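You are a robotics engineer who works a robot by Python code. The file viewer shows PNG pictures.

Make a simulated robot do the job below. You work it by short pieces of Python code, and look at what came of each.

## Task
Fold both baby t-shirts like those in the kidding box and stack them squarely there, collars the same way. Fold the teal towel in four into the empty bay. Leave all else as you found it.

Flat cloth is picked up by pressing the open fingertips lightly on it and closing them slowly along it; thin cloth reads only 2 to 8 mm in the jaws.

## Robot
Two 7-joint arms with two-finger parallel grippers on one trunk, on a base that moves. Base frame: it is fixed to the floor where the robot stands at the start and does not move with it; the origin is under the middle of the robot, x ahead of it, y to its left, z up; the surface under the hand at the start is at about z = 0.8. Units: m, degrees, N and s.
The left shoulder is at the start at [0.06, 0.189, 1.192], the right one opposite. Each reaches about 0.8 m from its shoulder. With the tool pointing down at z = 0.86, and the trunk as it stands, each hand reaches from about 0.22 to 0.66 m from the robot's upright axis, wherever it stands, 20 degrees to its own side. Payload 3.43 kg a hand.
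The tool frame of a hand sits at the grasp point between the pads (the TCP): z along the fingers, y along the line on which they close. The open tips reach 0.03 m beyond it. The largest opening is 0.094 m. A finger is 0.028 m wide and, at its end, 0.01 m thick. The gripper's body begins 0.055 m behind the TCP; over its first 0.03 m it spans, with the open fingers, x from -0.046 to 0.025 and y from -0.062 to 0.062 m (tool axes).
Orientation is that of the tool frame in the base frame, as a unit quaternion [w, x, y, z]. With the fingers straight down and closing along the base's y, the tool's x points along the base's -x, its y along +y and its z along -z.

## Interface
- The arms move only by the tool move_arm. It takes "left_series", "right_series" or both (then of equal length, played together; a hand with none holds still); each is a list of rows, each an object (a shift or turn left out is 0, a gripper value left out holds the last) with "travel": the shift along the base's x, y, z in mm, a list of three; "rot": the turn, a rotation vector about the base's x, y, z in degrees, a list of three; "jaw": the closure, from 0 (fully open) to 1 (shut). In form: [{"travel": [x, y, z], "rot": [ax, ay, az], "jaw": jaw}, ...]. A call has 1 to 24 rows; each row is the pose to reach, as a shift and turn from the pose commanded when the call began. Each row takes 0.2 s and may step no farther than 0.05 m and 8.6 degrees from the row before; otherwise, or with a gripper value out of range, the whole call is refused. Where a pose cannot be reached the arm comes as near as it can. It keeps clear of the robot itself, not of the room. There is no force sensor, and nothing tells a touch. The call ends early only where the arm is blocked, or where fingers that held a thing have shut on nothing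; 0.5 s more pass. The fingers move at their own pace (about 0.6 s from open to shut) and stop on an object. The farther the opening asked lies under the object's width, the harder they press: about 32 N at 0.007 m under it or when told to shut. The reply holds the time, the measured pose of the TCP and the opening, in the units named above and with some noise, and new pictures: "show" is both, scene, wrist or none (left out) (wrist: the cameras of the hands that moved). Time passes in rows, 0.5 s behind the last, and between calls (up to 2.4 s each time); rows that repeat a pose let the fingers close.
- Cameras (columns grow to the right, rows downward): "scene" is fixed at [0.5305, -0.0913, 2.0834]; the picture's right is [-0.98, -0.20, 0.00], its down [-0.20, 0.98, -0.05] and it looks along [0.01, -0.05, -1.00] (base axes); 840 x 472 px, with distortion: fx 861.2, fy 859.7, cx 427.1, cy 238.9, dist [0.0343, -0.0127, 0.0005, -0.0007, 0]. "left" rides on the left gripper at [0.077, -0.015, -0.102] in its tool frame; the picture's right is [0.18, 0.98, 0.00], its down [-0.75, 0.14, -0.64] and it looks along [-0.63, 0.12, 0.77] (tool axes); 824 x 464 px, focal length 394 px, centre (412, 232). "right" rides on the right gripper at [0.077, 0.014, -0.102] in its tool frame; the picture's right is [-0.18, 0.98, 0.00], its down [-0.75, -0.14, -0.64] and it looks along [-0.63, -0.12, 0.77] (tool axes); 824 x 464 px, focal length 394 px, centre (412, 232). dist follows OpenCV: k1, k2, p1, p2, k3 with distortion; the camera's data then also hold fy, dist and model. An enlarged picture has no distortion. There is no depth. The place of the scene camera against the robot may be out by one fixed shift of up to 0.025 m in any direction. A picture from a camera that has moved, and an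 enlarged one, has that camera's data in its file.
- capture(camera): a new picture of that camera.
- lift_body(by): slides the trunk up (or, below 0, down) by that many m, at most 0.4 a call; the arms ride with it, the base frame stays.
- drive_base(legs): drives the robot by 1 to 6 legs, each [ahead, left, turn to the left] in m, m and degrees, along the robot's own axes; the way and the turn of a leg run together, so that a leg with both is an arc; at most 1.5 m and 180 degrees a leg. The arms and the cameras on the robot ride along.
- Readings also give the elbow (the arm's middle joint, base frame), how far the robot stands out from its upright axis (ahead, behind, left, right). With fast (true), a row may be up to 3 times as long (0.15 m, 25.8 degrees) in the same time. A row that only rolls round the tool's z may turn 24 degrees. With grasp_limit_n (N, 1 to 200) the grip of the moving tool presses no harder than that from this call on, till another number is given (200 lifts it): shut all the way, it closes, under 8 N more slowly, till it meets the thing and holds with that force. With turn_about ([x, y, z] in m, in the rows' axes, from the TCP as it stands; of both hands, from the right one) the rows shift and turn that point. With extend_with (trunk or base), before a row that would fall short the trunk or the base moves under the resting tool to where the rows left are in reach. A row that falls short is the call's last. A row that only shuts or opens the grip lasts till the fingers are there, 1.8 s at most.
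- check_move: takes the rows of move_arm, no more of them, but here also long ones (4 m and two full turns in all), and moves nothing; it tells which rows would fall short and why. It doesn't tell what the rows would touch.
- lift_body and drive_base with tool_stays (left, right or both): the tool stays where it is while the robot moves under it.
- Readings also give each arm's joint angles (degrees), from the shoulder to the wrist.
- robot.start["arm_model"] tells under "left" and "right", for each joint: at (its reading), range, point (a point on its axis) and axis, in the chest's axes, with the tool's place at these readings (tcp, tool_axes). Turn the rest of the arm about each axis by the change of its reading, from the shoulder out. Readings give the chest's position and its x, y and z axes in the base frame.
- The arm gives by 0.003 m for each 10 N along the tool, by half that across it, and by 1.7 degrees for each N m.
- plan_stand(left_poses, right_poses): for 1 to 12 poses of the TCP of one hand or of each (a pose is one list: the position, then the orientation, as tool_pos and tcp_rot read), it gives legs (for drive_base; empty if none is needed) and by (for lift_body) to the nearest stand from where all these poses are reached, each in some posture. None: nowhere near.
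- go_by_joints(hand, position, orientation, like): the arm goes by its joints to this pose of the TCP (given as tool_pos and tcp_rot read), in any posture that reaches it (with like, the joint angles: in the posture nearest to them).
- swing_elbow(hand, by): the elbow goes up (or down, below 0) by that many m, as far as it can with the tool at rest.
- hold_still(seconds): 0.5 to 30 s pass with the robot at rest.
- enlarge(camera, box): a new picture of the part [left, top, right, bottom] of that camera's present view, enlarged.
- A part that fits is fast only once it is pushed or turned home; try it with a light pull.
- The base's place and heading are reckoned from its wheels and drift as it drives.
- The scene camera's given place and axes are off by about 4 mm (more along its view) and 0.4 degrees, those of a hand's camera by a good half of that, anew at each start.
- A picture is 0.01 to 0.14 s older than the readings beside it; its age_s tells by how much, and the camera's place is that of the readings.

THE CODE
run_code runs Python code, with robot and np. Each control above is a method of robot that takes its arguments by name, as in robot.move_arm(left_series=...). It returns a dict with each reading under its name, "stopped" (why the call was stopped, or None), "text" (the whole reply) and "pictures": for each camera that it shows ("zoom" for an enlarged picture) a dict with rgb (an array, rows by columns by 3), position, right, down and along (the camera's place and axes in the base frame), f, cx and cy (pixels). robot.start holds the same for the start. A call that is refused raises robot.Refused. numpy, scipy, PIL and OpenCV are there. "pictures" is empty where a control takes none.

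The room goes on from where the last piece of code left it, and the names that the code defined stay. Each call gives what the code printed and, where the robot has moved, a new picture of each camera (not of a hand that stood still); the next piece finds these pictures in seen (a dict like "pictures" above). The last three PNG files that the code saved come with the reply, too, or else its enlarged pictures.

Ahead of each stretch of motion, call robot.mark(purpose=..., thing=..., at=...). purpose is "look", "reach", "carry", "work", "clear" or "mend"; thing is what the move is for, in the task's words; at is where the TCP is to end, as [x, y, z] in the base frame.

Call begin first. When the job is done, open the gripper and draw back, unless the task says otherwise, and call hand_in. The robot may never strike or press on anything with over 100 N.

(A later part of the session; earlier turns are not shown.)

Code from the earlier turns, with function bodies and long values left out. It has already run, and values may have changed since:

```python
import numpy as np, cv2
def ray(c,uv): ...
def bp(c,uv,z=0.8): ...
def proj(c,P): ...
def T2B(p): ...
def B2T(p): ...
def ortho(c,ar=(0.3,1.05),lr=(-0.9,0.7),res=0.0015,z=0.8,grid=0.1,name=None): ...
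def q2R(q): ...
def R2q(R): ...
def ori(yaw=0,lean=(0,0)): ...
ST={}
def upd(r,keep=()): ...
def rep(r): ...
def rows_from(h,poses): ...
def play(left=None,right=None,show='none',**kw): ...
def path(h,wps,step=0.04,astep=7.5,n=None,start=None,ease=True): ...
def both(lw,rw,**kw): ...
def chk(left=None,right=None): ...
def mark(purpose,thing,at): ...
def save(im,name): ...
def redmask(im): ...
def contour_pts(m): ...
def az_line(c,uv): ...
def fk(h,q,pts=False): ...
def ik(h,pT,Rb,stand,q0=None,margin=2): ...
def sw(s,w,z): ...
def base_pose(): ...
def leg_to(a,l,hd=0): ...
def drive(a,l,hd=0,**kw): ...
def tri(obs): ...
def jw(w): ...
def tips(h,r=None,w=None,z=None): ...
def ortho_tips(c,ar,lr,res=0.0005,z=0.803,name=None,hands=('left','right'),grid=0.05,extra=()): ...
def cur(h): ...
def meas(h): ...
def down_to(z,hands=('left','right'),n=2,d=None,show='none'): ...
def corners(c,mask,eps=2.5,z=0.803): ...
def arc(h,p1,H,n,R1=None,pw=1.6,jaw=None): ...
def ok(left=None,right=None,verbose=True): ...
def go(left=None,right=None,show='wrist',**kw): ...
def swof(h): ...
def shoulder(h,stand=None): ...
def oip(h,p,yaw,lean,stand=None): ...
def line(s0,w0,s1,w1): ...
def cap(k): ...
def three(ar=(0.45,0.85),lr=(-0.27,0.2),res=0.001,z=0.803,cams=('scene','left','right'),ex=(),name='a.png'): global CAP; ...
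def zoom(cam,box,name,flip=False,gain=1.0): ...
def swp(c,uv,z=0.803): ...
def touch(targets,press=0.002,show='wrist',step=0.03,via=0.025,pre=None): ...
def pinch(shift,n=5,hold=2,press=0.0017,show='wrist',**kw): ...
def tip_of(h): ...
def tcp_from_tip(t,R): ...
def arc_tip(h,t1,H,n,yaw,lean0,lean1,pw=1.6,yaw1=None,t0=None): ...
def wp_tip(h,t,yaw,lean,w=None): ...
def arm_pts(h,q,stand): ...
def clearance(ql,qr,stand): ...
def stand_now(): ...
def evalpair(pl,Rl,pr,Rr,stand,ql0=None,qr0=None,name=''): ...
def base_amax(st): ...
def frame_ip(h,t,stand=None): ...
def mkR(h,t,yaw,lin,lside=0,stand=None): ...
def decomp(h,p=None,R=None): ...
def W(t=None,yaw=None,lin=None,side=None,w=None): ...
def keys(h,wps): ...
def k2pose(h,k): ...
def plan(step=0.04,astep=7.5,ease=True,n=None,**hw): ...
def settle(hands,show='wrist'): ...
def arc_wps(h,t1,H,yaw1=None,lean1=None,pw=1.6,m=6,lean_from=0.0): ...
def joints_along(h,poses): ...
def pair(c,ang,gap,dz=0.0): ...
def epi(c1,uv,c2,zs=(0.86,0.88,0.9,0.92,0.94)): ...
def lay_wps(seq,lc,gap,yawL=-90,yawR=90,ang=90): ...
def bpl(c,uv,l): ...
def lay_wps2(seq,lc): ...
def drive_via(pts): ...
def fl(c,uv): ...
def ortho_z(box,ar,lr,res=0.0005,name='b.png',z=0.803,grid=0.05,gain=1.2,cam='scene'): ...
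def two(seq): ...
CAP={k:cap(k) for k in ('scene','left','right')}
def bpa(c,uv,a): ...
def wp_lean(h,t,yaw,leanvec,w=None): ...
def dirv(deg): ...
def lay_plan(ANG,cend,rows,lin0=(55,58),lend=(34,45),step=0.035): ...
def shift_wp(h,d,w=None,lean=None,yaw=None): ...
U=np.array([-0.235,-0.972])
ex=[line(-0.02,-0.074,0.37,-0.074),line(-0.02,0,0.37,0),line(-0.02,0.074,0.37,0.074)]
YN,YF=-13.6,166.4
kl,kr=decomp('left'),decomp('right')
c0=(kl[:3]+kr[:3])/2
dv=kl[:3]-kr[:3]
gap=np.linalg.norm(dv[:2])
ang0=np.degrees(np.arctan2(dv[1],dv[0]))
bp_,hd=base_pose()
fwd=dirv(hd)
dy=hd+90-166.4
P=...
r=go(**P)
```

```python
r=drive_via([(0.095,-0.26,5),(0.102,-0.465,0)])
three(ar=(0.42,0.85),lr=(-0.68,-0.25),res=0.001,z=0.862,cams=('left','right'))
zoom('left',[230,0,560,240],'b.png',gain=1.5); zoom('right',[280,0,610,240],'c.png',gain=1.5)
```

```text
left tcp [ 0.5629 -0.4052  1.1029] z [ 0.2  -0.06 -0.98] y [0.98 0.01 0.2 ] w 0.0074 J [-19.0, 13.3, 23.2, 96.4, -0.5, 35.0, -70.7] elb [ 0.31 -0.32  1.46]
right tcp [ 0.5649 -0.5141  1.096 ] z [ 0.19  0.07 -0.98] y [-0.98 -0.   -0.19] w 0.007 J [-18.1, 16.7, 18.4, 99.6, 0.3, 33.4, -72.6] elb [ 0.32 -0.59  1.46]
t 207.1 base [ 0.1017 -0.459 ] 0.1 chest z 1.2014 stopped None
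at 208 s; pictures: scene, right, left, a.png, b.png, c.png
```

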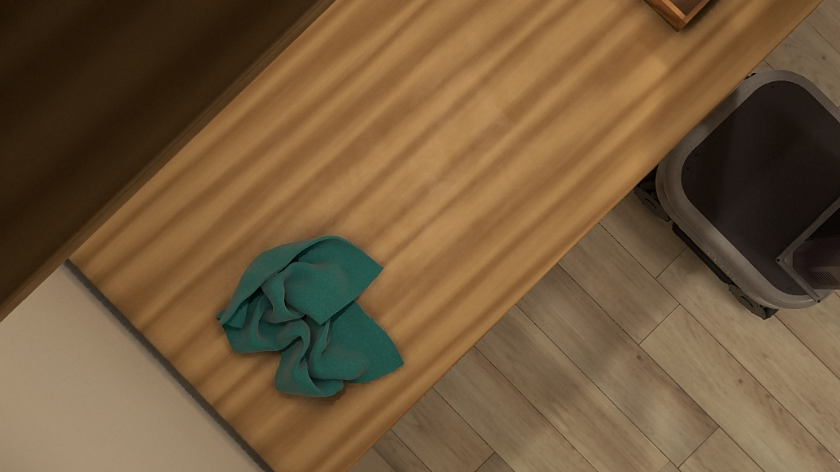

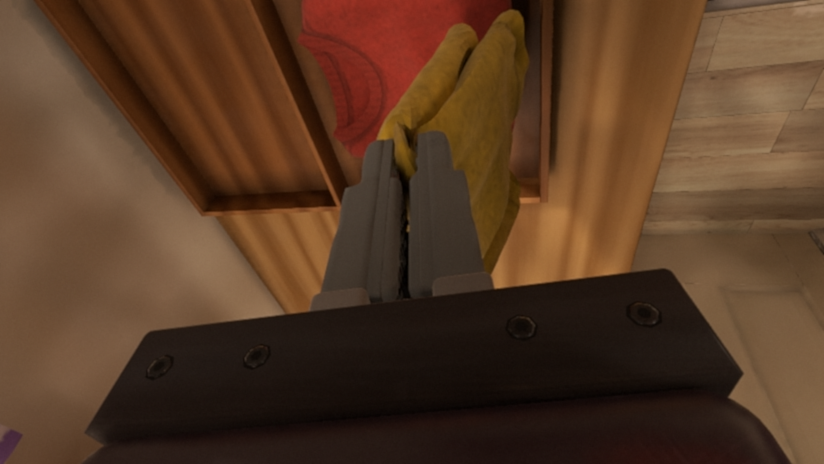

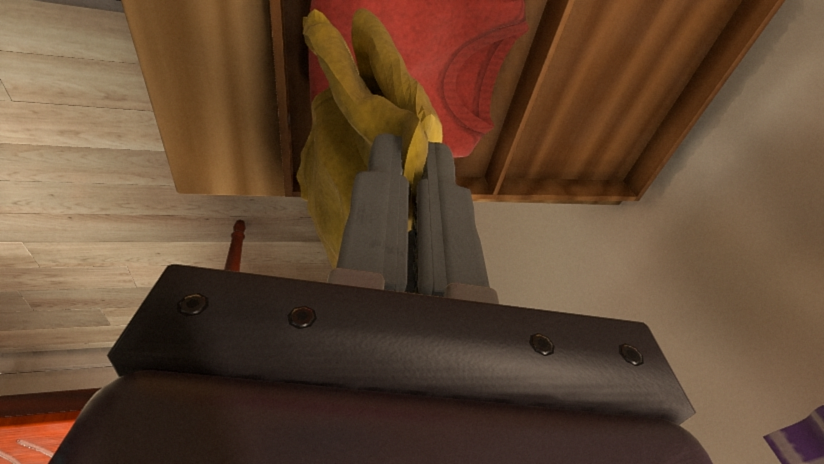

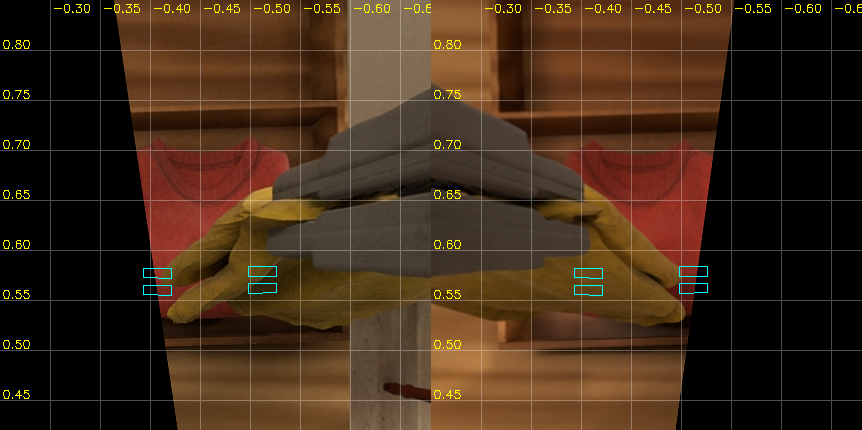

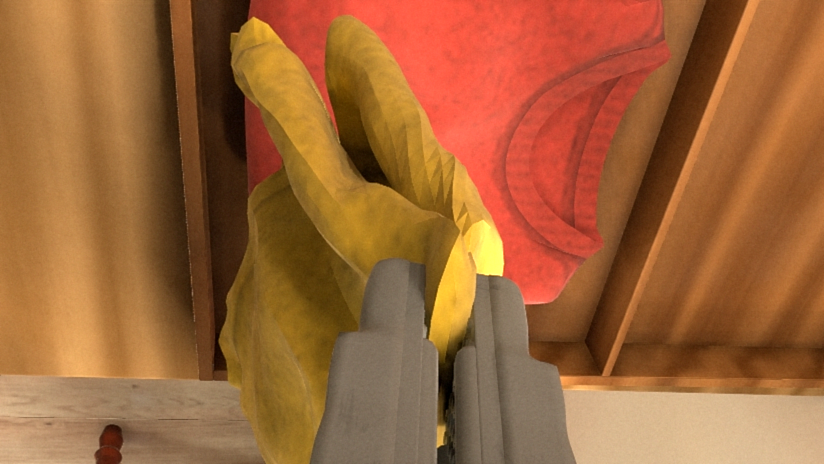

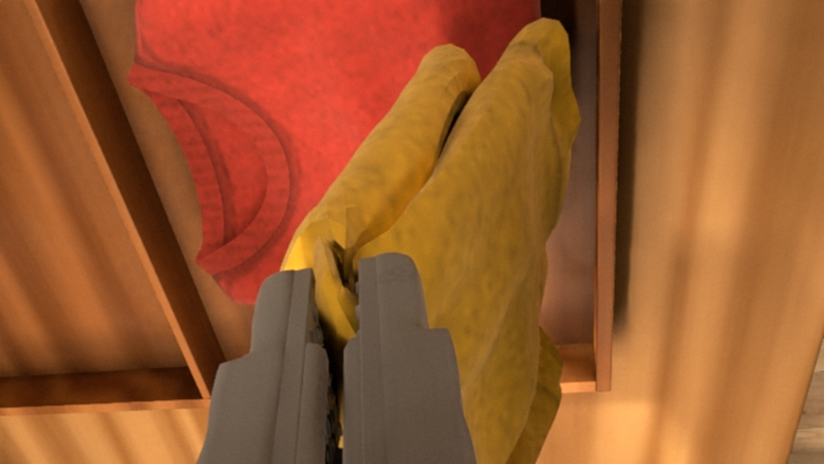

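```python
print(tri([(CAP['left'],(528,27)),(CAP['right'],(333,134))]),tri([(CAP['left'],(495,127)),(CAP['right'],(298,40))]))
print('hem corners',tri([(CAP['left'],(312,12)),(CAP['right'],(520,185))]),tri([(CAP['left'],(298,180)),(CAP['right'],(513,12))]))
seq=[(0.68,1.06,0.007,28,0),(0.74,1.035,0.007,38,0),(0.725,1.008,0.007,40,0),(0.68,0.992,0.007,42,0),(0.645,0.975,0.007,43,0)]
P=plan(step=0.022,astep=5,**lay_wps(seq,-0.458,0.106))
r=go(**P)
zoom('right',[280,0,600,290],'a.png',gain=1.7); zoom('left',[230,0,550,290],'b.png',gain=1.5)
```

```text
(array([ 0.715 , -0.4071,  0.8534]), np.float64(0.001094693235501592)) (array([ 0.715 , -0.5014,  0.858 ]), np.float64(0.0025555125947701695))
hem corners (array([ 0.5309, -0.3976,  0.9349]), np.float64(0.0021460188457242124)) (array([ 0.5291, -0.5224,  0.9334]), np.float64(0.004294166039578757))
left tcp [ 0.6255 -0.3996  1.0006] z [ 0.66 -0.18 -0.73] y [0.75 0.07 0.66] w 0.0074 J [-15.9, 23.5, 38.0, 99.0, 0.7, -23.5, -74.8] elb [ 0.37 -0.33  1.4 ]
right tcp [ 0.624  -0.5167  0.9934] z [ 0.65  0.18 -0.73] y [-0.75  0.07 -0.65] w 0.007 J [-15.6, 24.7, 37.9, 99.4, 0.1, -24.9, -74.2] elb [ 0.38 -0.59  1.39]
t 212.6 base [ 0.1017 -0.459 ] 0.1 chest z 1.2042 stopped None
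at 213 s; pictures: scene, right, left, a.png, b.png
```

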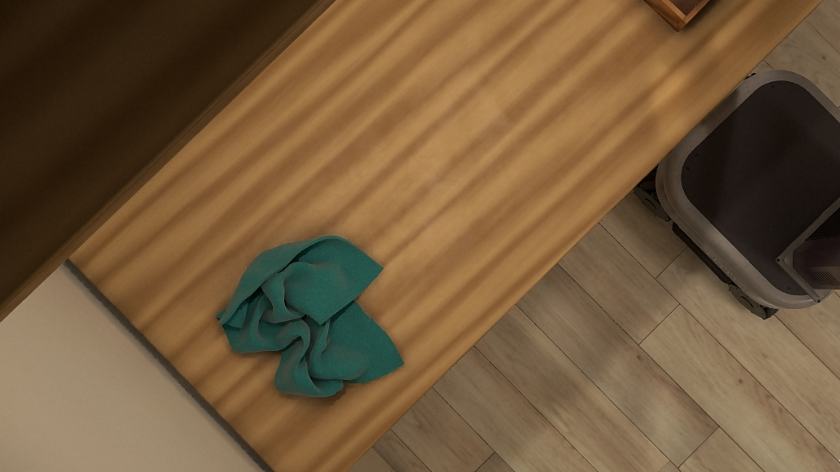

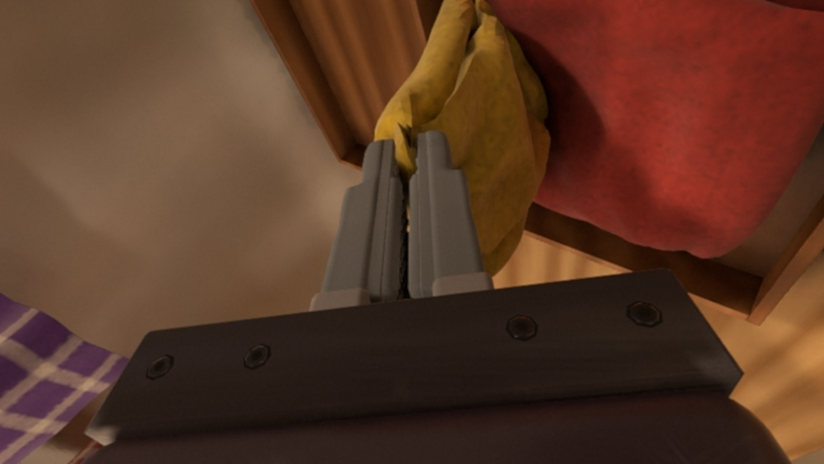

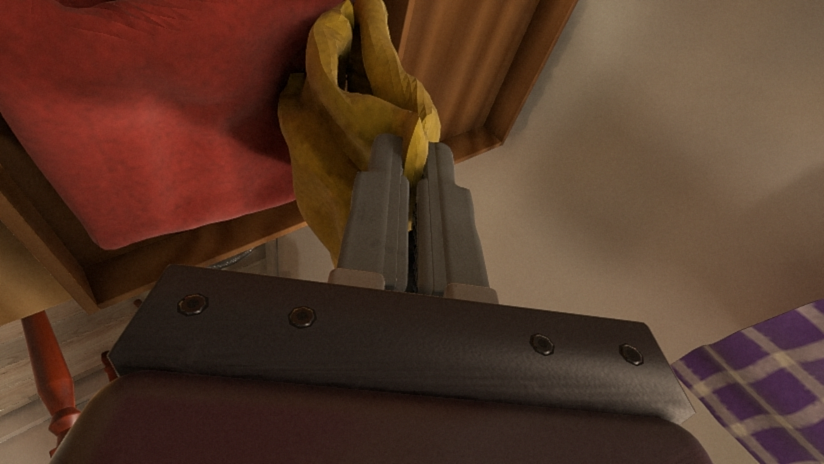

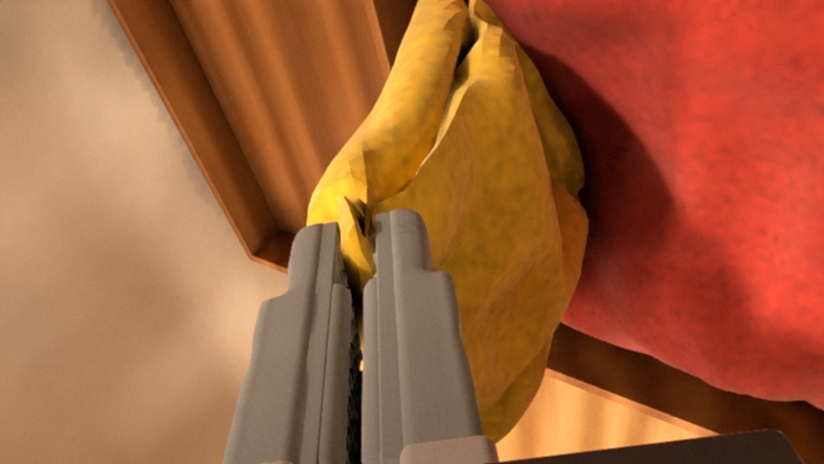

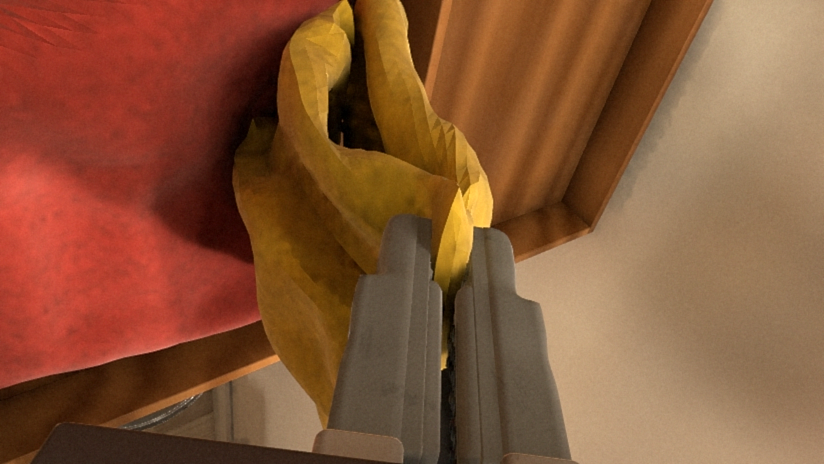

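```python
CAP={k:cap(k) for k in ('left','right')}
print(B2T(bp(CAP['left'],[(105,250)],0.862)),B2T(bp(CAP['right'],[(712,258)],0.856)))
seq=[(0.605,0.945,0.007,44,0),(0.578,0.913,0.007,45,0),(0.566,0.89,0.007,45,0)]
r=go(**plan(step=0.014,astep=5,**lay_wps(seq,-0.456,0.106)))
zoom('right',[190,0,570,290],'a.png',gain=1.7); zoom('left',[270,0,650,290],'b.png',gain=1.5)
```

```text
[[ 0.5407 -0.5334  0.862 ]] [[ 0.5399 -0.374   0.856 ]]
left tcp [ 0.5462 -0.3965  0.9148] z [ 0.67 -0.21 -0.71] y [0.73 0.09 0.67] w 0.0074 J [-18.8, 29.5, 51.7, 101.9, 1.0, -48.2, -72.1] elb [ 0.39 -0.35  1.33]
right tcp [ 0.5444 -0.5163  0.9081] z [ 0.67  0.23 -0.7 ] y [-0.74  0.09 -0.67] w 0.007 J [-18.5, 31.3, 51.3, 101.7, -0.5, -49.5, -70.9] elb [ 0.39 -0.57  1.33]
t 214.8 base [ 0.1017 -0.459 ] 0.1 chest z 1.2042 stopped None
at 216 s; pictures: scene, right, left, a.png, b.png
```

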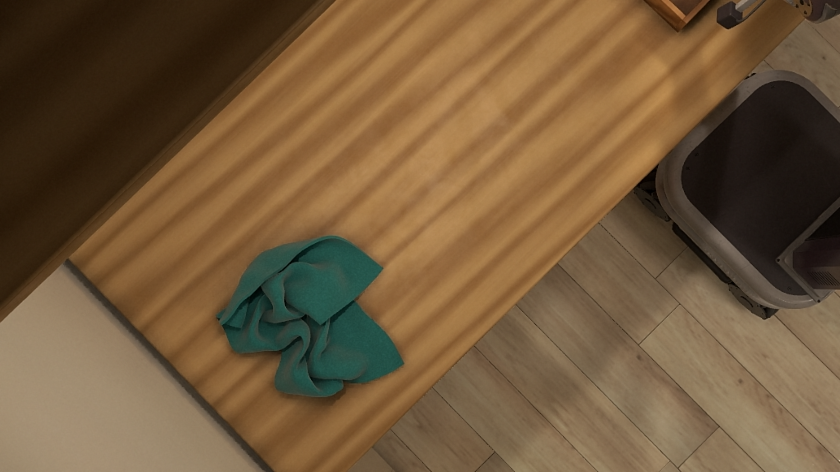

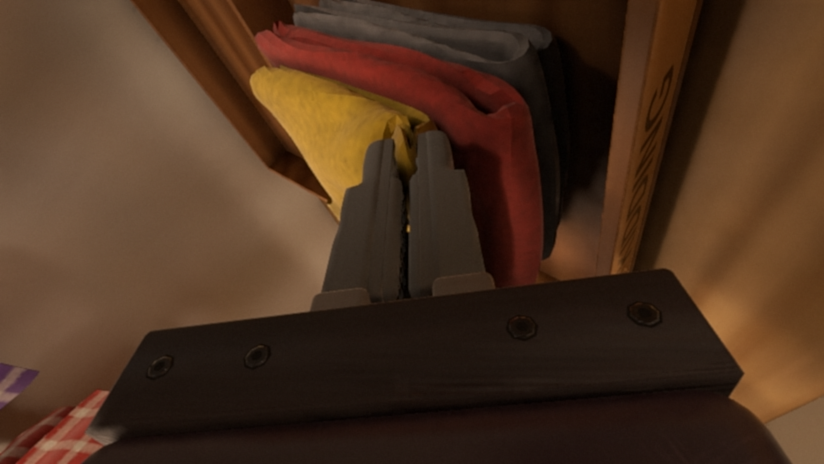

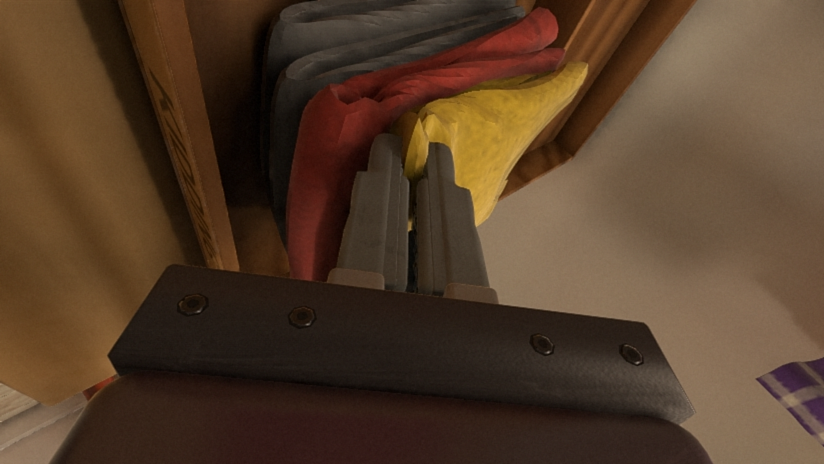

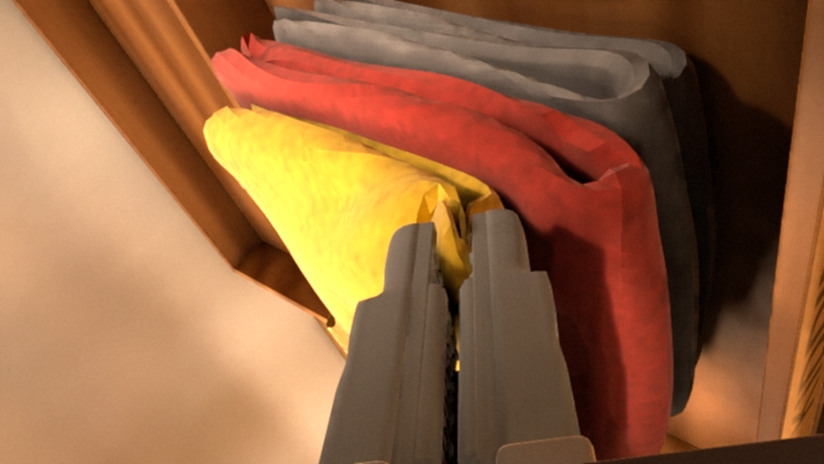

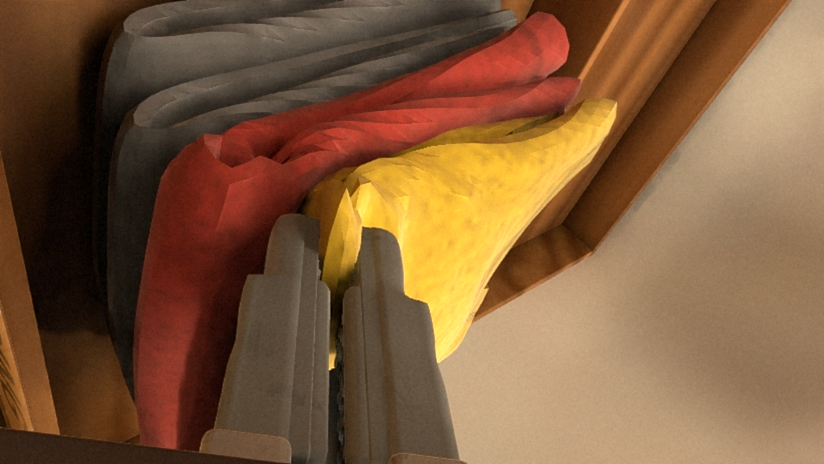

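```python
r=go(**plan(step=0.008,**lay_wps([(0.559,0.887,0.007,45,0)],-0.456,0.106)),show='none')
mark('clear','folded yellow baby t-shirt',[0.47,-0.456,1.05])
P=plan(step=0.02,**lay_wps2([(0.558,0.890,0.007,45,0.106,0.024),(0.528,0.902,0.007,45,0.116,0.028),(0.505,0.945,0.007,40,0.14,0.034),(0.52,1.02,0.007,26,0.16,0.05)],-0.456))
for h in P: P[h].insert(0,(ST[h]['p'],ST[h]['R'],jw(0.018)))
r=go(**P)
three(ar=(0.45,0.8),lr=(-0.65,-0.28),res=0.0008,z=0.88,cams=('left','right'))
zoom('right',[240,0,570,240],'b.png',gain=1.5); zoom('left',[270,0,600,240],'c.png',gain=1.4)
```

```text
left tcp [ 0.5391 -0.3959  0.912 ] z [ 0.68 -0.22 -0.7 ] y [0.73 0.09 0.68] w 0.0074 J [-19.0, 29.5, 52.7, 102.4, 0.9, -50.1, -71.7] elb [ 0.39 -0.35  1.33]
right tcp [ 0.5374 -0.5165  0.905 ] z [ 0.67  0.23 -0.71] y [-0.74  0.09 -0.67] w 0.007 J [-19.0, 31.4, 52.2, 102.1, -0.1, -50.9, -70.8] elb [ 0.39 -0.57  1.32]
t 218.8 base [ 0.1017 -0.459 ] 0.1 chest z 1.2042 stopped None
left tcp [ 0.507  -0.3722  1.051 ] z [ 0.42 -0.13 -0.9 ] y [0.91 0.03 0.42] w 0.0503 J [-16.7, 4.6, 31.0, 121.6, 0.5, -3.5, -73.6] elb [ 0.29 -0.31  1.47]
right tcp [ 0.5053 -0.5408  1.0441] z [ 0.42  0.13 -0.9 ] y [-0.91  0.03 -0.42] w 0.05 J [-16.9, 6.0, 30.8, 121.9, -2.7, -4.7, -70.2] elb [ 0.29 -0.61  1.47]
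t 226.4 base [ 0.1017 -0.459 ] 0.1 chest z 1.2044 stopped None
at 226 s; pictures: scene, right, left, a.png, b.png, c.png
```

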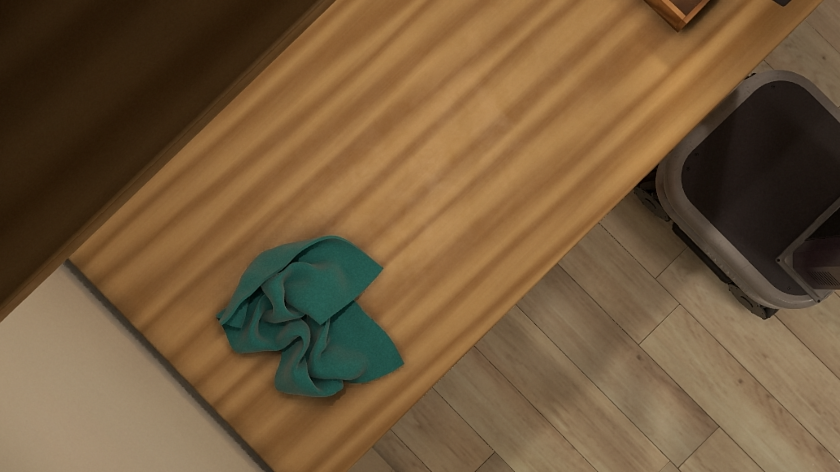

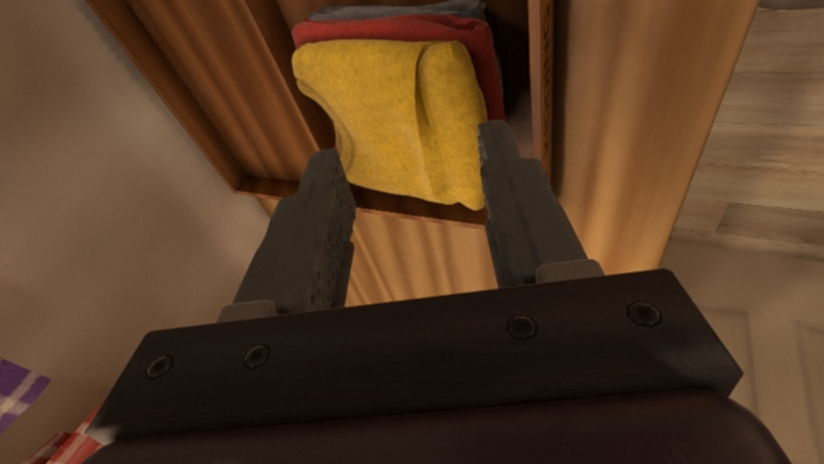

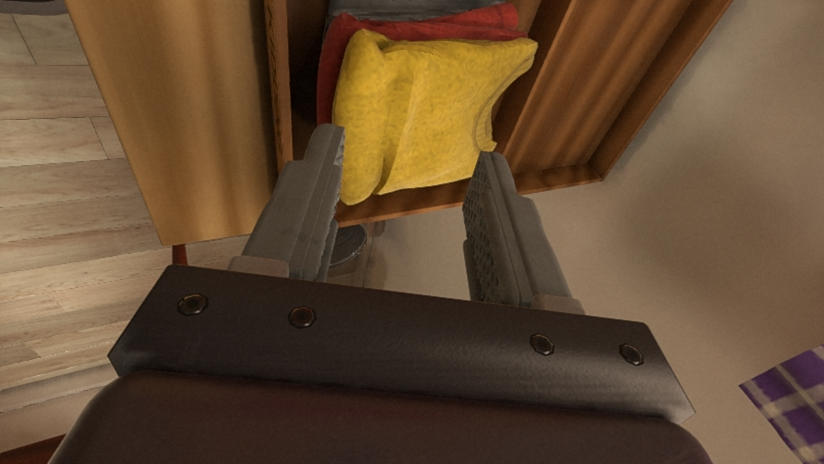

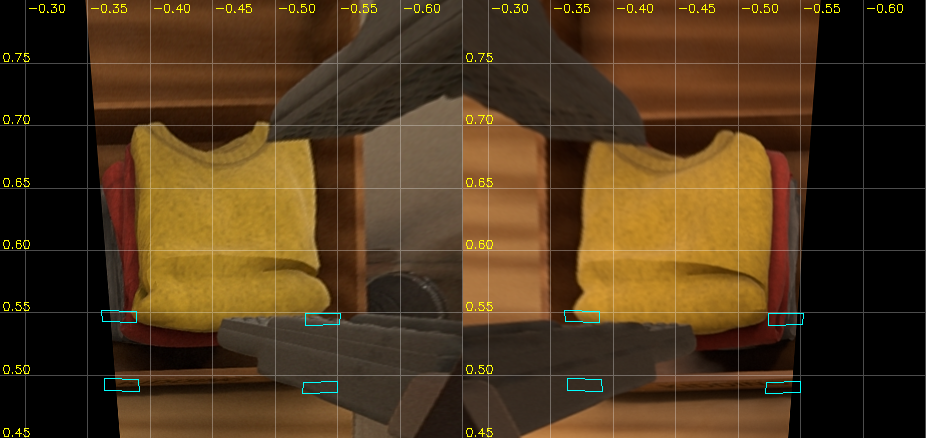

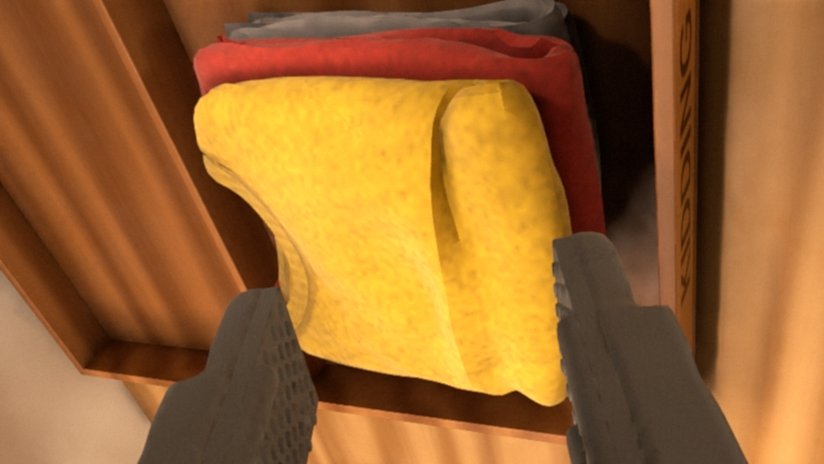

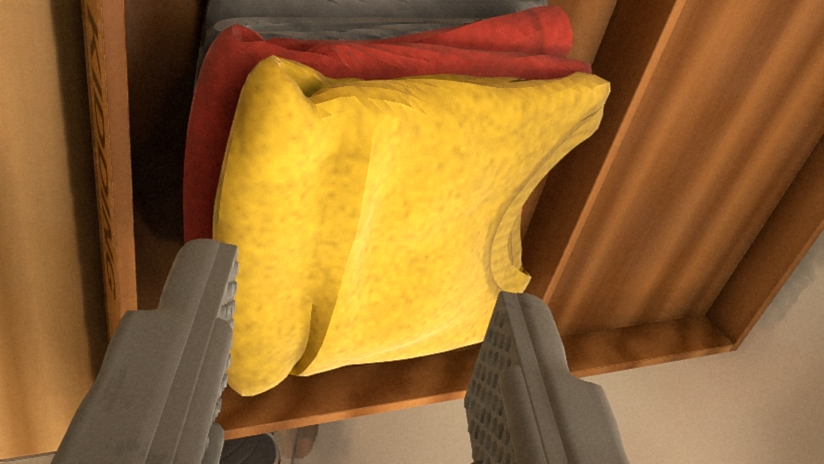

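```python
ZL=robot.enlarge(camera='left',box=[290,0,590,230])['pictures']['zoom']; ZR=robot.enlarge(camera='right',box=[250,0,550,230])['pictures']['zoom']
def sweep(c1,c2,ar,lr,zs,res=0.001,win=15):
    sc=[]
    for z in zs:
        ims=[]
        for c in (c1,c2):
            g=cv2.cvtColor(ortho(c,ar,lr,res,z,None),cv2.COLOR_RGB2GRAY).astype(np.float32)
            g=cv2.GaussianBlur(g,(0,0),0.9)-cv2.GaussianBlur(g,(0,0),3.5); ims.append(g)
        bl=lambda x: cv2.blur(x,(win,win))
        sc.append(bl(ims[0]*ims[1])/np.sqrt(bl(ims[0]**2)*bl(ims[1]**2)+1e-3))
    sc=np.array(sc); return np.array(zs)[sc.argmax(0)],sc.max(0)
for n,a,b in [('foldL',(362,29),(478,210)),('foldR',(349,204),(455,41)),('creaseR',(379,193),(423,47)),('collarR',(495,146),(297,80)),('shoulderL',(537,44),(352,182))]:
    print(n,tri([(CAP['left'],a),(CAP['right'],b)]))
H,Q=sweep(ZL,ZR,(0.52,0.73),(-0.55,-0.36),np.arange(0.85,0.92,0.001),win=21)
for i in range(5,210,10): print(round(0.73-i*0.001,3),' '.join('%3d'%((H[i,j]-0.8)*1000) if Q[i,j]>0.35 else '  .' for j in range(15,185,12)))
```

```text
foldL (array([ 0.5451, -0.3804,  0.891 ]), np.float64(0.000651529055720743))
foldR (array([ 0.5485, -0.5278,  0.8927]), np.float64(0.0038702886123477363))
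creaseR (array([ 0.5752, -0.5221,  0.8884]), np.float64(0.006119330638330921))
collarR (array([ 0.7034, -0.4915,  0.8747]), np.float64(0.0032855432319353296))
shoulderL (array([ 0.6848, -0.3848,  0.8855]), np.float64(0.006076324867334627))
0.725   .   .  85 100 101  97  97  97 100 102  97  95   . 114  62
0.715  61   .   . 100 109 108 107 107 108 108 109   .  61   .  89
0.705  71   .   . 103   . 118 117  65 117   .   .   .   .  99   .
0.695  62   .   .   . 113  79  75  63   .   .   .   .  86   .  75
0.685  63   .   .   .  66  83   .   .   .   .   .   .  86  85  74
0.675  64   .   . 103 102  82  62   .   .   .  81  81  85  84  72
0.665  66  86  86  55 111  96   .   .  79  80  83  73  83  83  62
0.655  67  87  88   .  96  96   .  79  81  93   .   .  83  83  63
0.645  88  88  89   .  98  99   .   .  87   .   .   .  83  83  63
0.635  88  89  89   .   . 120   .   .   .   .   .   .  83  83  64
0.625  89  89  89   .   .  91   .   .   .  53 110 110  83  83  64
0.615  89  89  89   .   .  92   .   .   .   . 119  85  83  83  66
0.605  90  89  89   .   .   .   .   .   .   .  84  86  84  84  68
0.595  74  91  90   .   .  49   .  97   .  57   .  95  85 120 120
0.585  92  92  92   .   .  53   .   . 114  51 114   . 119 109 119
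0.575  93  93  96   .  90  69   .  63  87 115 113 105   . 109 118
0.565 115  94  95  78  81  81   . 102  89 118 109 108   . 117 117
0.555  89 117  94  50  94 120  90  90 120 119 102  99  93  93 117
0.545  90  90  94  50 101 111 110 114 115 118 110  63   . 110 110
0.535 107  90  64  64   .  55 114 107  49   .  61  67   .   .   .
0.525 108   .  90  85  82  83 118  94  98  64  78  75  91   . 103
at 226 s; pictures: 375_zoom.png, 376_zoom.png
```

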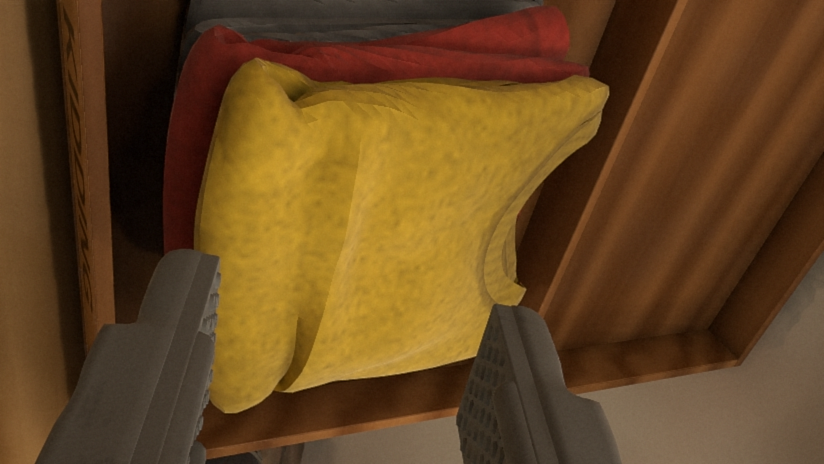

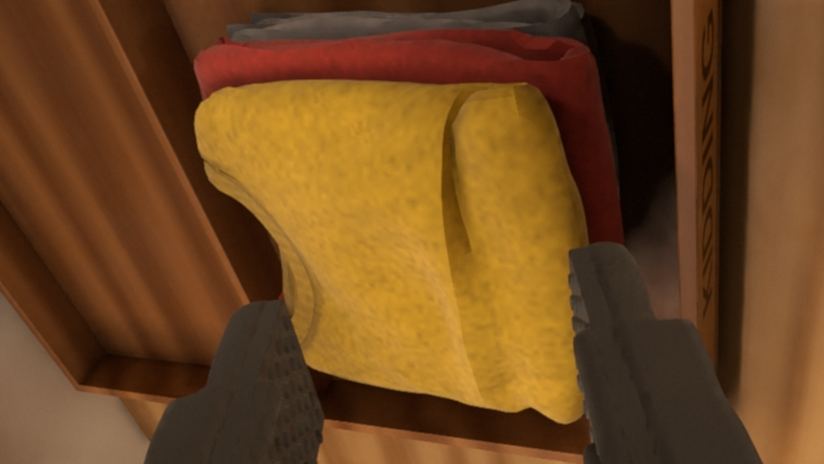

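```python
zoom('left',[440,25,570,165],'a.png',gain=1.5); zoom('right',[270,30,400,190],'b.png',gain=1.6)
```

```text
at 226 s; pictures: a.png, b.png
```

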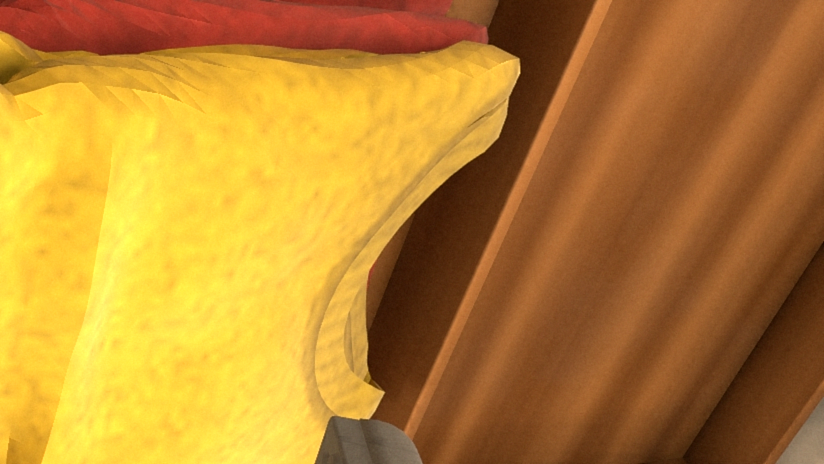

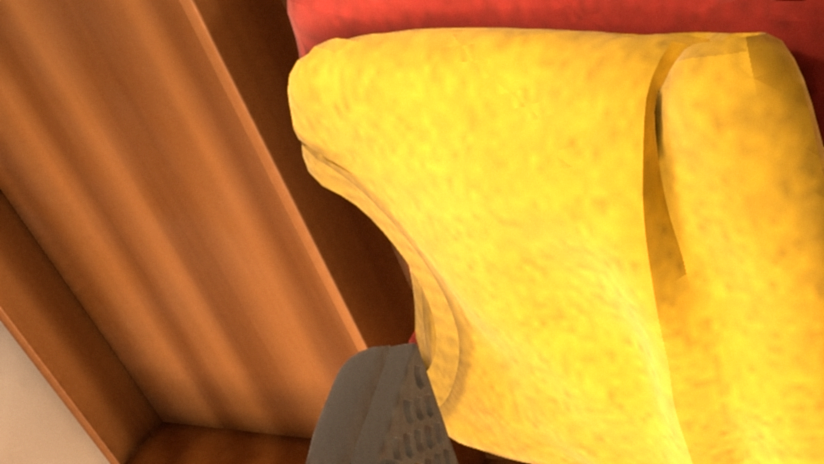

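```python
ZT1=zoom('scene',[270,228,420,330],'a.png',gain=1.9)
ZT2=zoom('scene',[205,260,335,365],'b.png',gain=2.0)
c=robot.enlarge(camera='scene',box=[205,225,415,405])['pictures']['zoom']; ZT0=c
im=ortho(c,(0.40,0.72),(0.22,0.54),0.0004,0.81,0.02); save(np.clip(im*1.5,0,255).astype(np.uint8),'c.png')
```

```text
at 226 s; pictures: a.png, b.png, c.png
```

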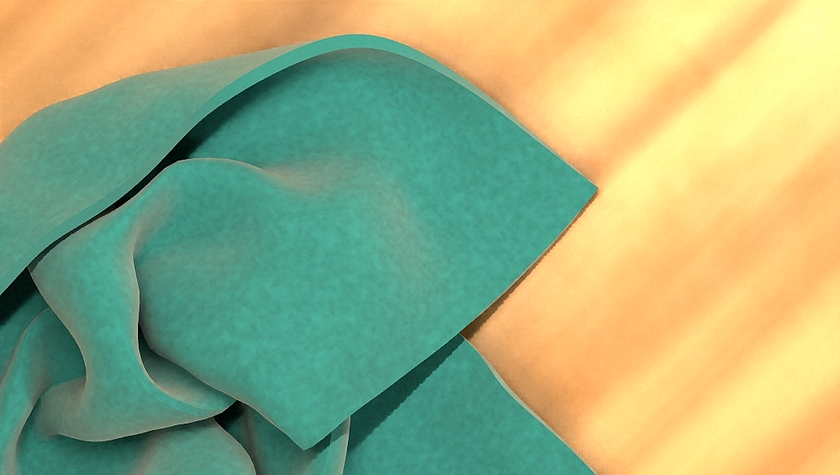

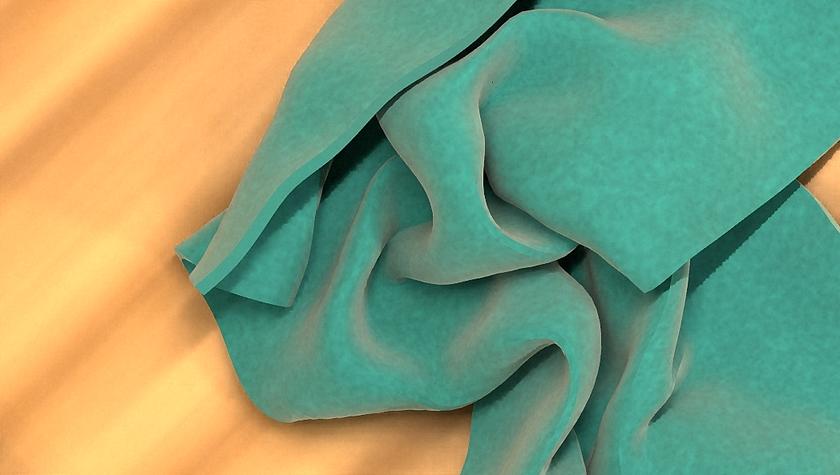

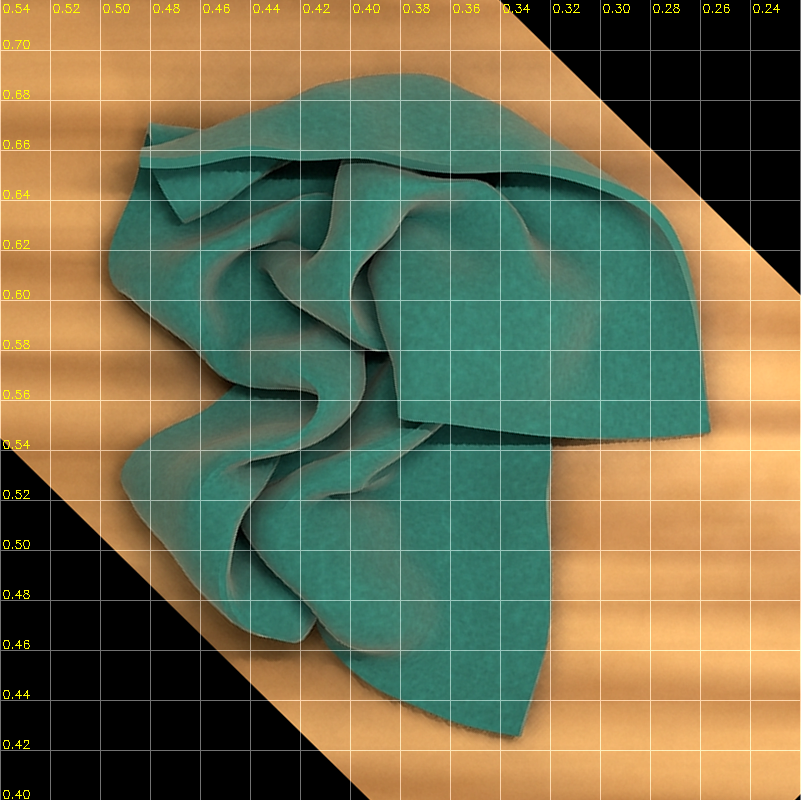

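```python
mark('reach','teal towel, two corners',[0.5,0.31,0.835])
r=drive_via([(0.10,-0.25,0),(0.115,0.15,16)])
print(decomp('left'),decomp('right'))
tL=np.array([0.447,0.341,0.85]); tR=np.array([0.562,0.277,0.845])
P=plan(left=[W(tL,-12,9,0,0.044)],right=[W(tR,100,0,0,0.044)])
QL=joints_along('left',P['left']);QR=joints_along('right',P['right']); st=stand_now()
print([clearance(a,b,st) for a,b in zip(QL,QR)],ok(**P))
```

```text
left tcp [0.4783 0.3377 1.0509] z [ 0.44 -0.   -0.9 ] y [0.86 0.29 0.42] w 0.0503 J [-16.7, 4.6, 31.0, 121.6, 0.6, -3.5, -73.6] elb [0.25 0.34 1.47]
right tcp [0.5249 0.1757 1.0439] z [ 0.36  0.24 -0.9 ] y [-0.88 -0.23 -0.42] w 0.05 J [-16.8, 6.2, 30.7, 121.8, -3.4, -4.7, -69.6] elb [0.34 0.05 1.47]
t 230.8 base [0.1106 0.1407] 16.3 chest z 1.2041 stopped None
[  0.4916   0.3377   1.024  -73.3659  26.2425  -0.0158   0.05  ] [  0.5358   0.183    1.0169 106.3054  25.9526   0.2808   0.05  ]
[(np.float64(0.087), 5, 5), (np.float64(0.077), 5, 5), (np.float64(0.067), 5, 5), (np.float64(0.056), 5, 5), (np.float64(0.046), 5, 5), (np.float64(0.039), 5, 5), (np.float64(0.033), 5, 5), (np.float64(0.031), 5, 5), (np.float64(0.03), 5, 5), (np.float64(0.03), 5, 5)] True
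at 231 s; pictures: scene, right, left
```

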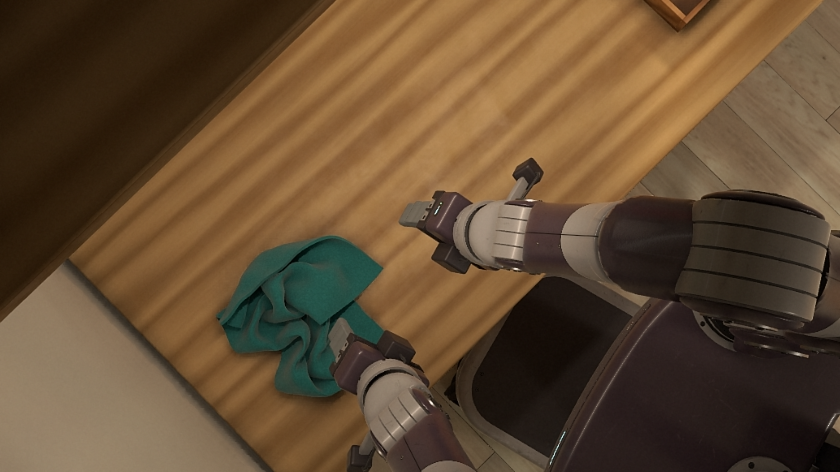

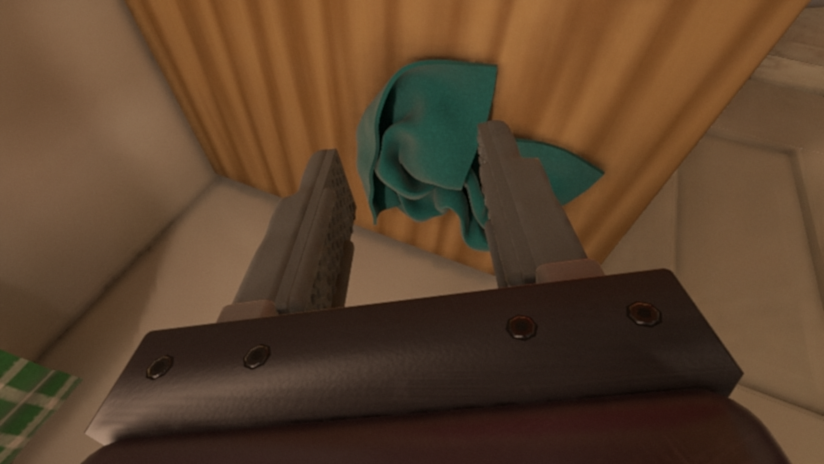

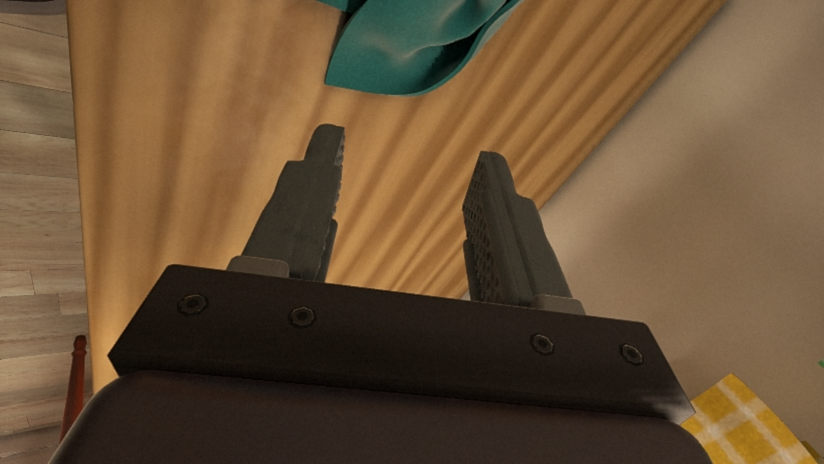

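```python
tL=np.array([0.451,0.343,0.85]); tR=np.array([0.563,0.278,0.845])
r=go(**plan(left=[W(tL,-14,9,0,0.044)],right=[W(tR,96,0,0,0.044)]))
three(ar=(0.39,0.63),lr=(0.21,0.42),res=0.0005,z=0.805,cams=('left','right'))
```

```text
left tcp [0.4461 0.3433 0.8798] z [ 0.16  0.01 -0.99] y [0.24 0.97 0.04] w 0.0444 J [-16.0, 30.9, 43.1, 102.4, 2.2, -5.6, -16.7] elb [0.36 0.34 1.35]
right tcp [0.5635 0.2785 0.8752] z [ 0. -0. -1.] y [-0.99 -0.1  -0.  ] w 0.044 J [-25.2, 55.1, 20.1, 76.1, -0.2, 28.6, -54.2] elb [0.44 0.17 1.3 ]
t 234.2 base [0.1106 0.1407] 16.3 chest z 1.204 stopped None
at 234 s; pictures: scene, right, left, a.png
```

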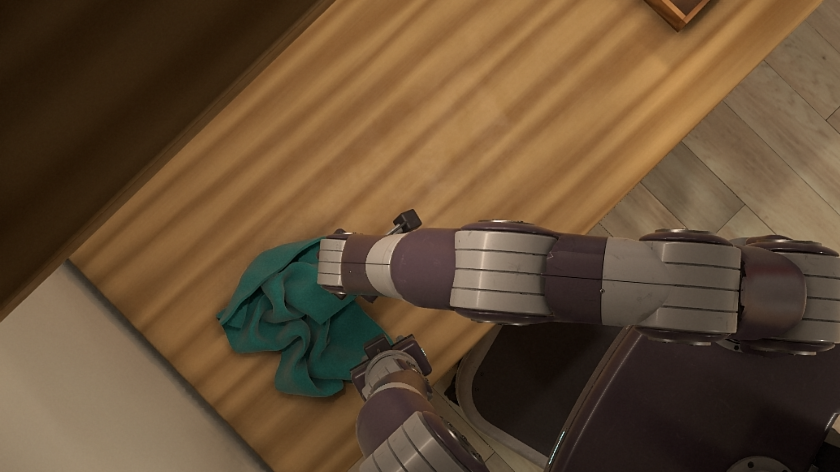

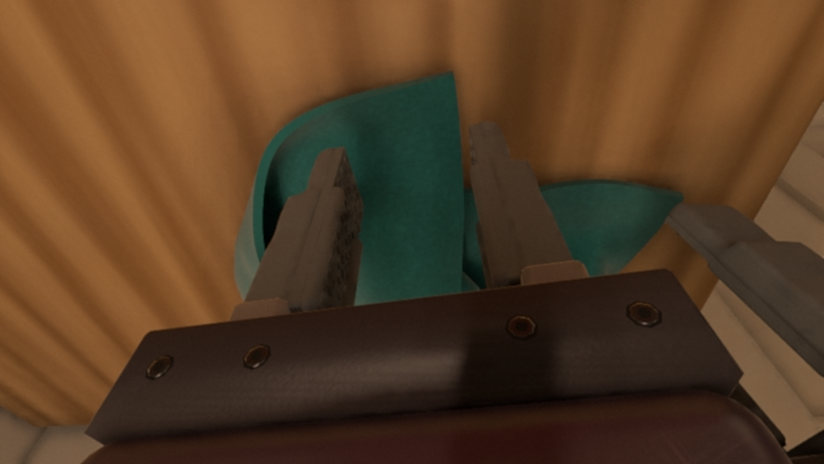

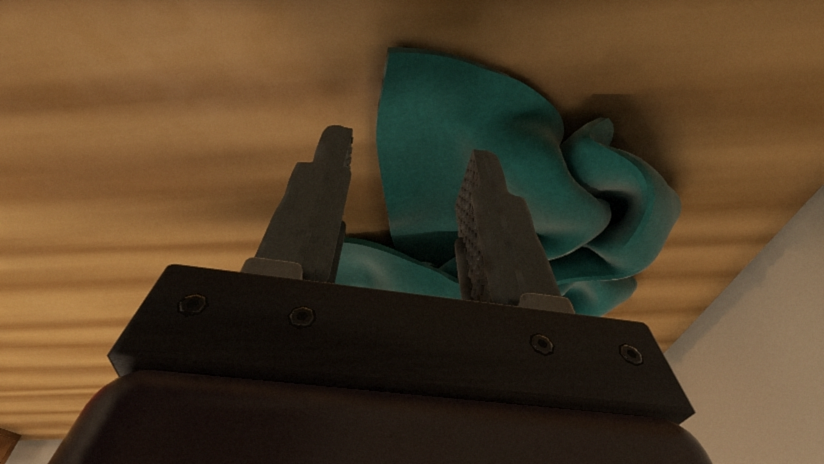

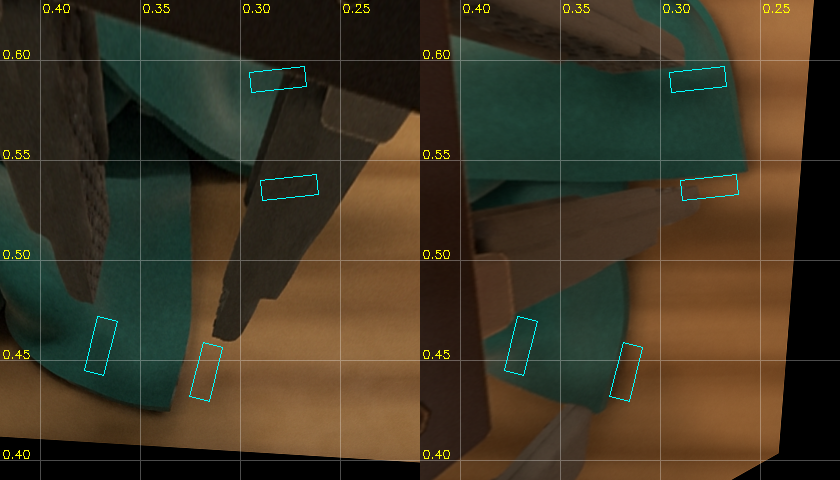

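```python
r=go(**plan(step=0.013,left=[W([0.451,0.346,0.8045],side=4)],right=[W([0.5615,0.279,0.797],lin=3,side=-2)]),show='none')
settle(['left','right'])
mark('work','teal towel, spread out',[0.55,0.15,1.17])
r=pinch({'left':0.015*np.array([0.24,0.97]),'right':0.015*np.array([0.99,0.1])},n=5,press=0.002)
zoom('right',[290,30,530,210],'b.png',gain=2.0); zoom('left',[290,30,530,210],'c.png',gain=2.0)
```

```text
left tcp [0.4462 0.3444 0.8369] z [ 0.15  0.07 -0.99] y [0.24 0.97 0.1 ] w 0.044 J [-18.2, 43.0, 38.0, 100.5, 22.0, -11.0, -34.5] elb [0.39 0.33 1.31]
right tcp [0.5601 0.2786 0.8277] z [ 0.06  0.01 -1.  ] y [-0.99 -0.1  -0.06] w 0.044 J [-26.3, 60.7, 22.4, 73.1, -5.5, 20.9, -48.1] elb [0.44 0.18 1.27]
t 235.7 base [0.1106 0.1407] 16.3 chest z 1.2044 stopped None
give {'left': 0.0028, 'right': 0.0008}
give {'left': 0.0028, 'right': 0.0026}
left tcp [0.449  0.3583 0.8362] z [ 0.16  0.07 -0.98] y [0.23 0.97 0.11] w 0.0081 J [-15.7, 43.6, 37.5, 100.2, 21.6, -11.1, -36.3] elb [0.39 0.34 1.31]
right tcp [0.5748 0.2814 0.8289] z [ 0.07  0.01 -1.  ] y [-0.99 -0.11 -0.07] w 0.0063 J [-25.4, 62.4, 21.0, 70.6, -5.2, 22.7, -49.5] elb [0.45 0.18 1.26]
t 242.9 base [0.1106 0.1407] 16.3 chest z 1.2044 stopped None
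at 243 s; pictures: scene, right, left, b.png, c.png
```

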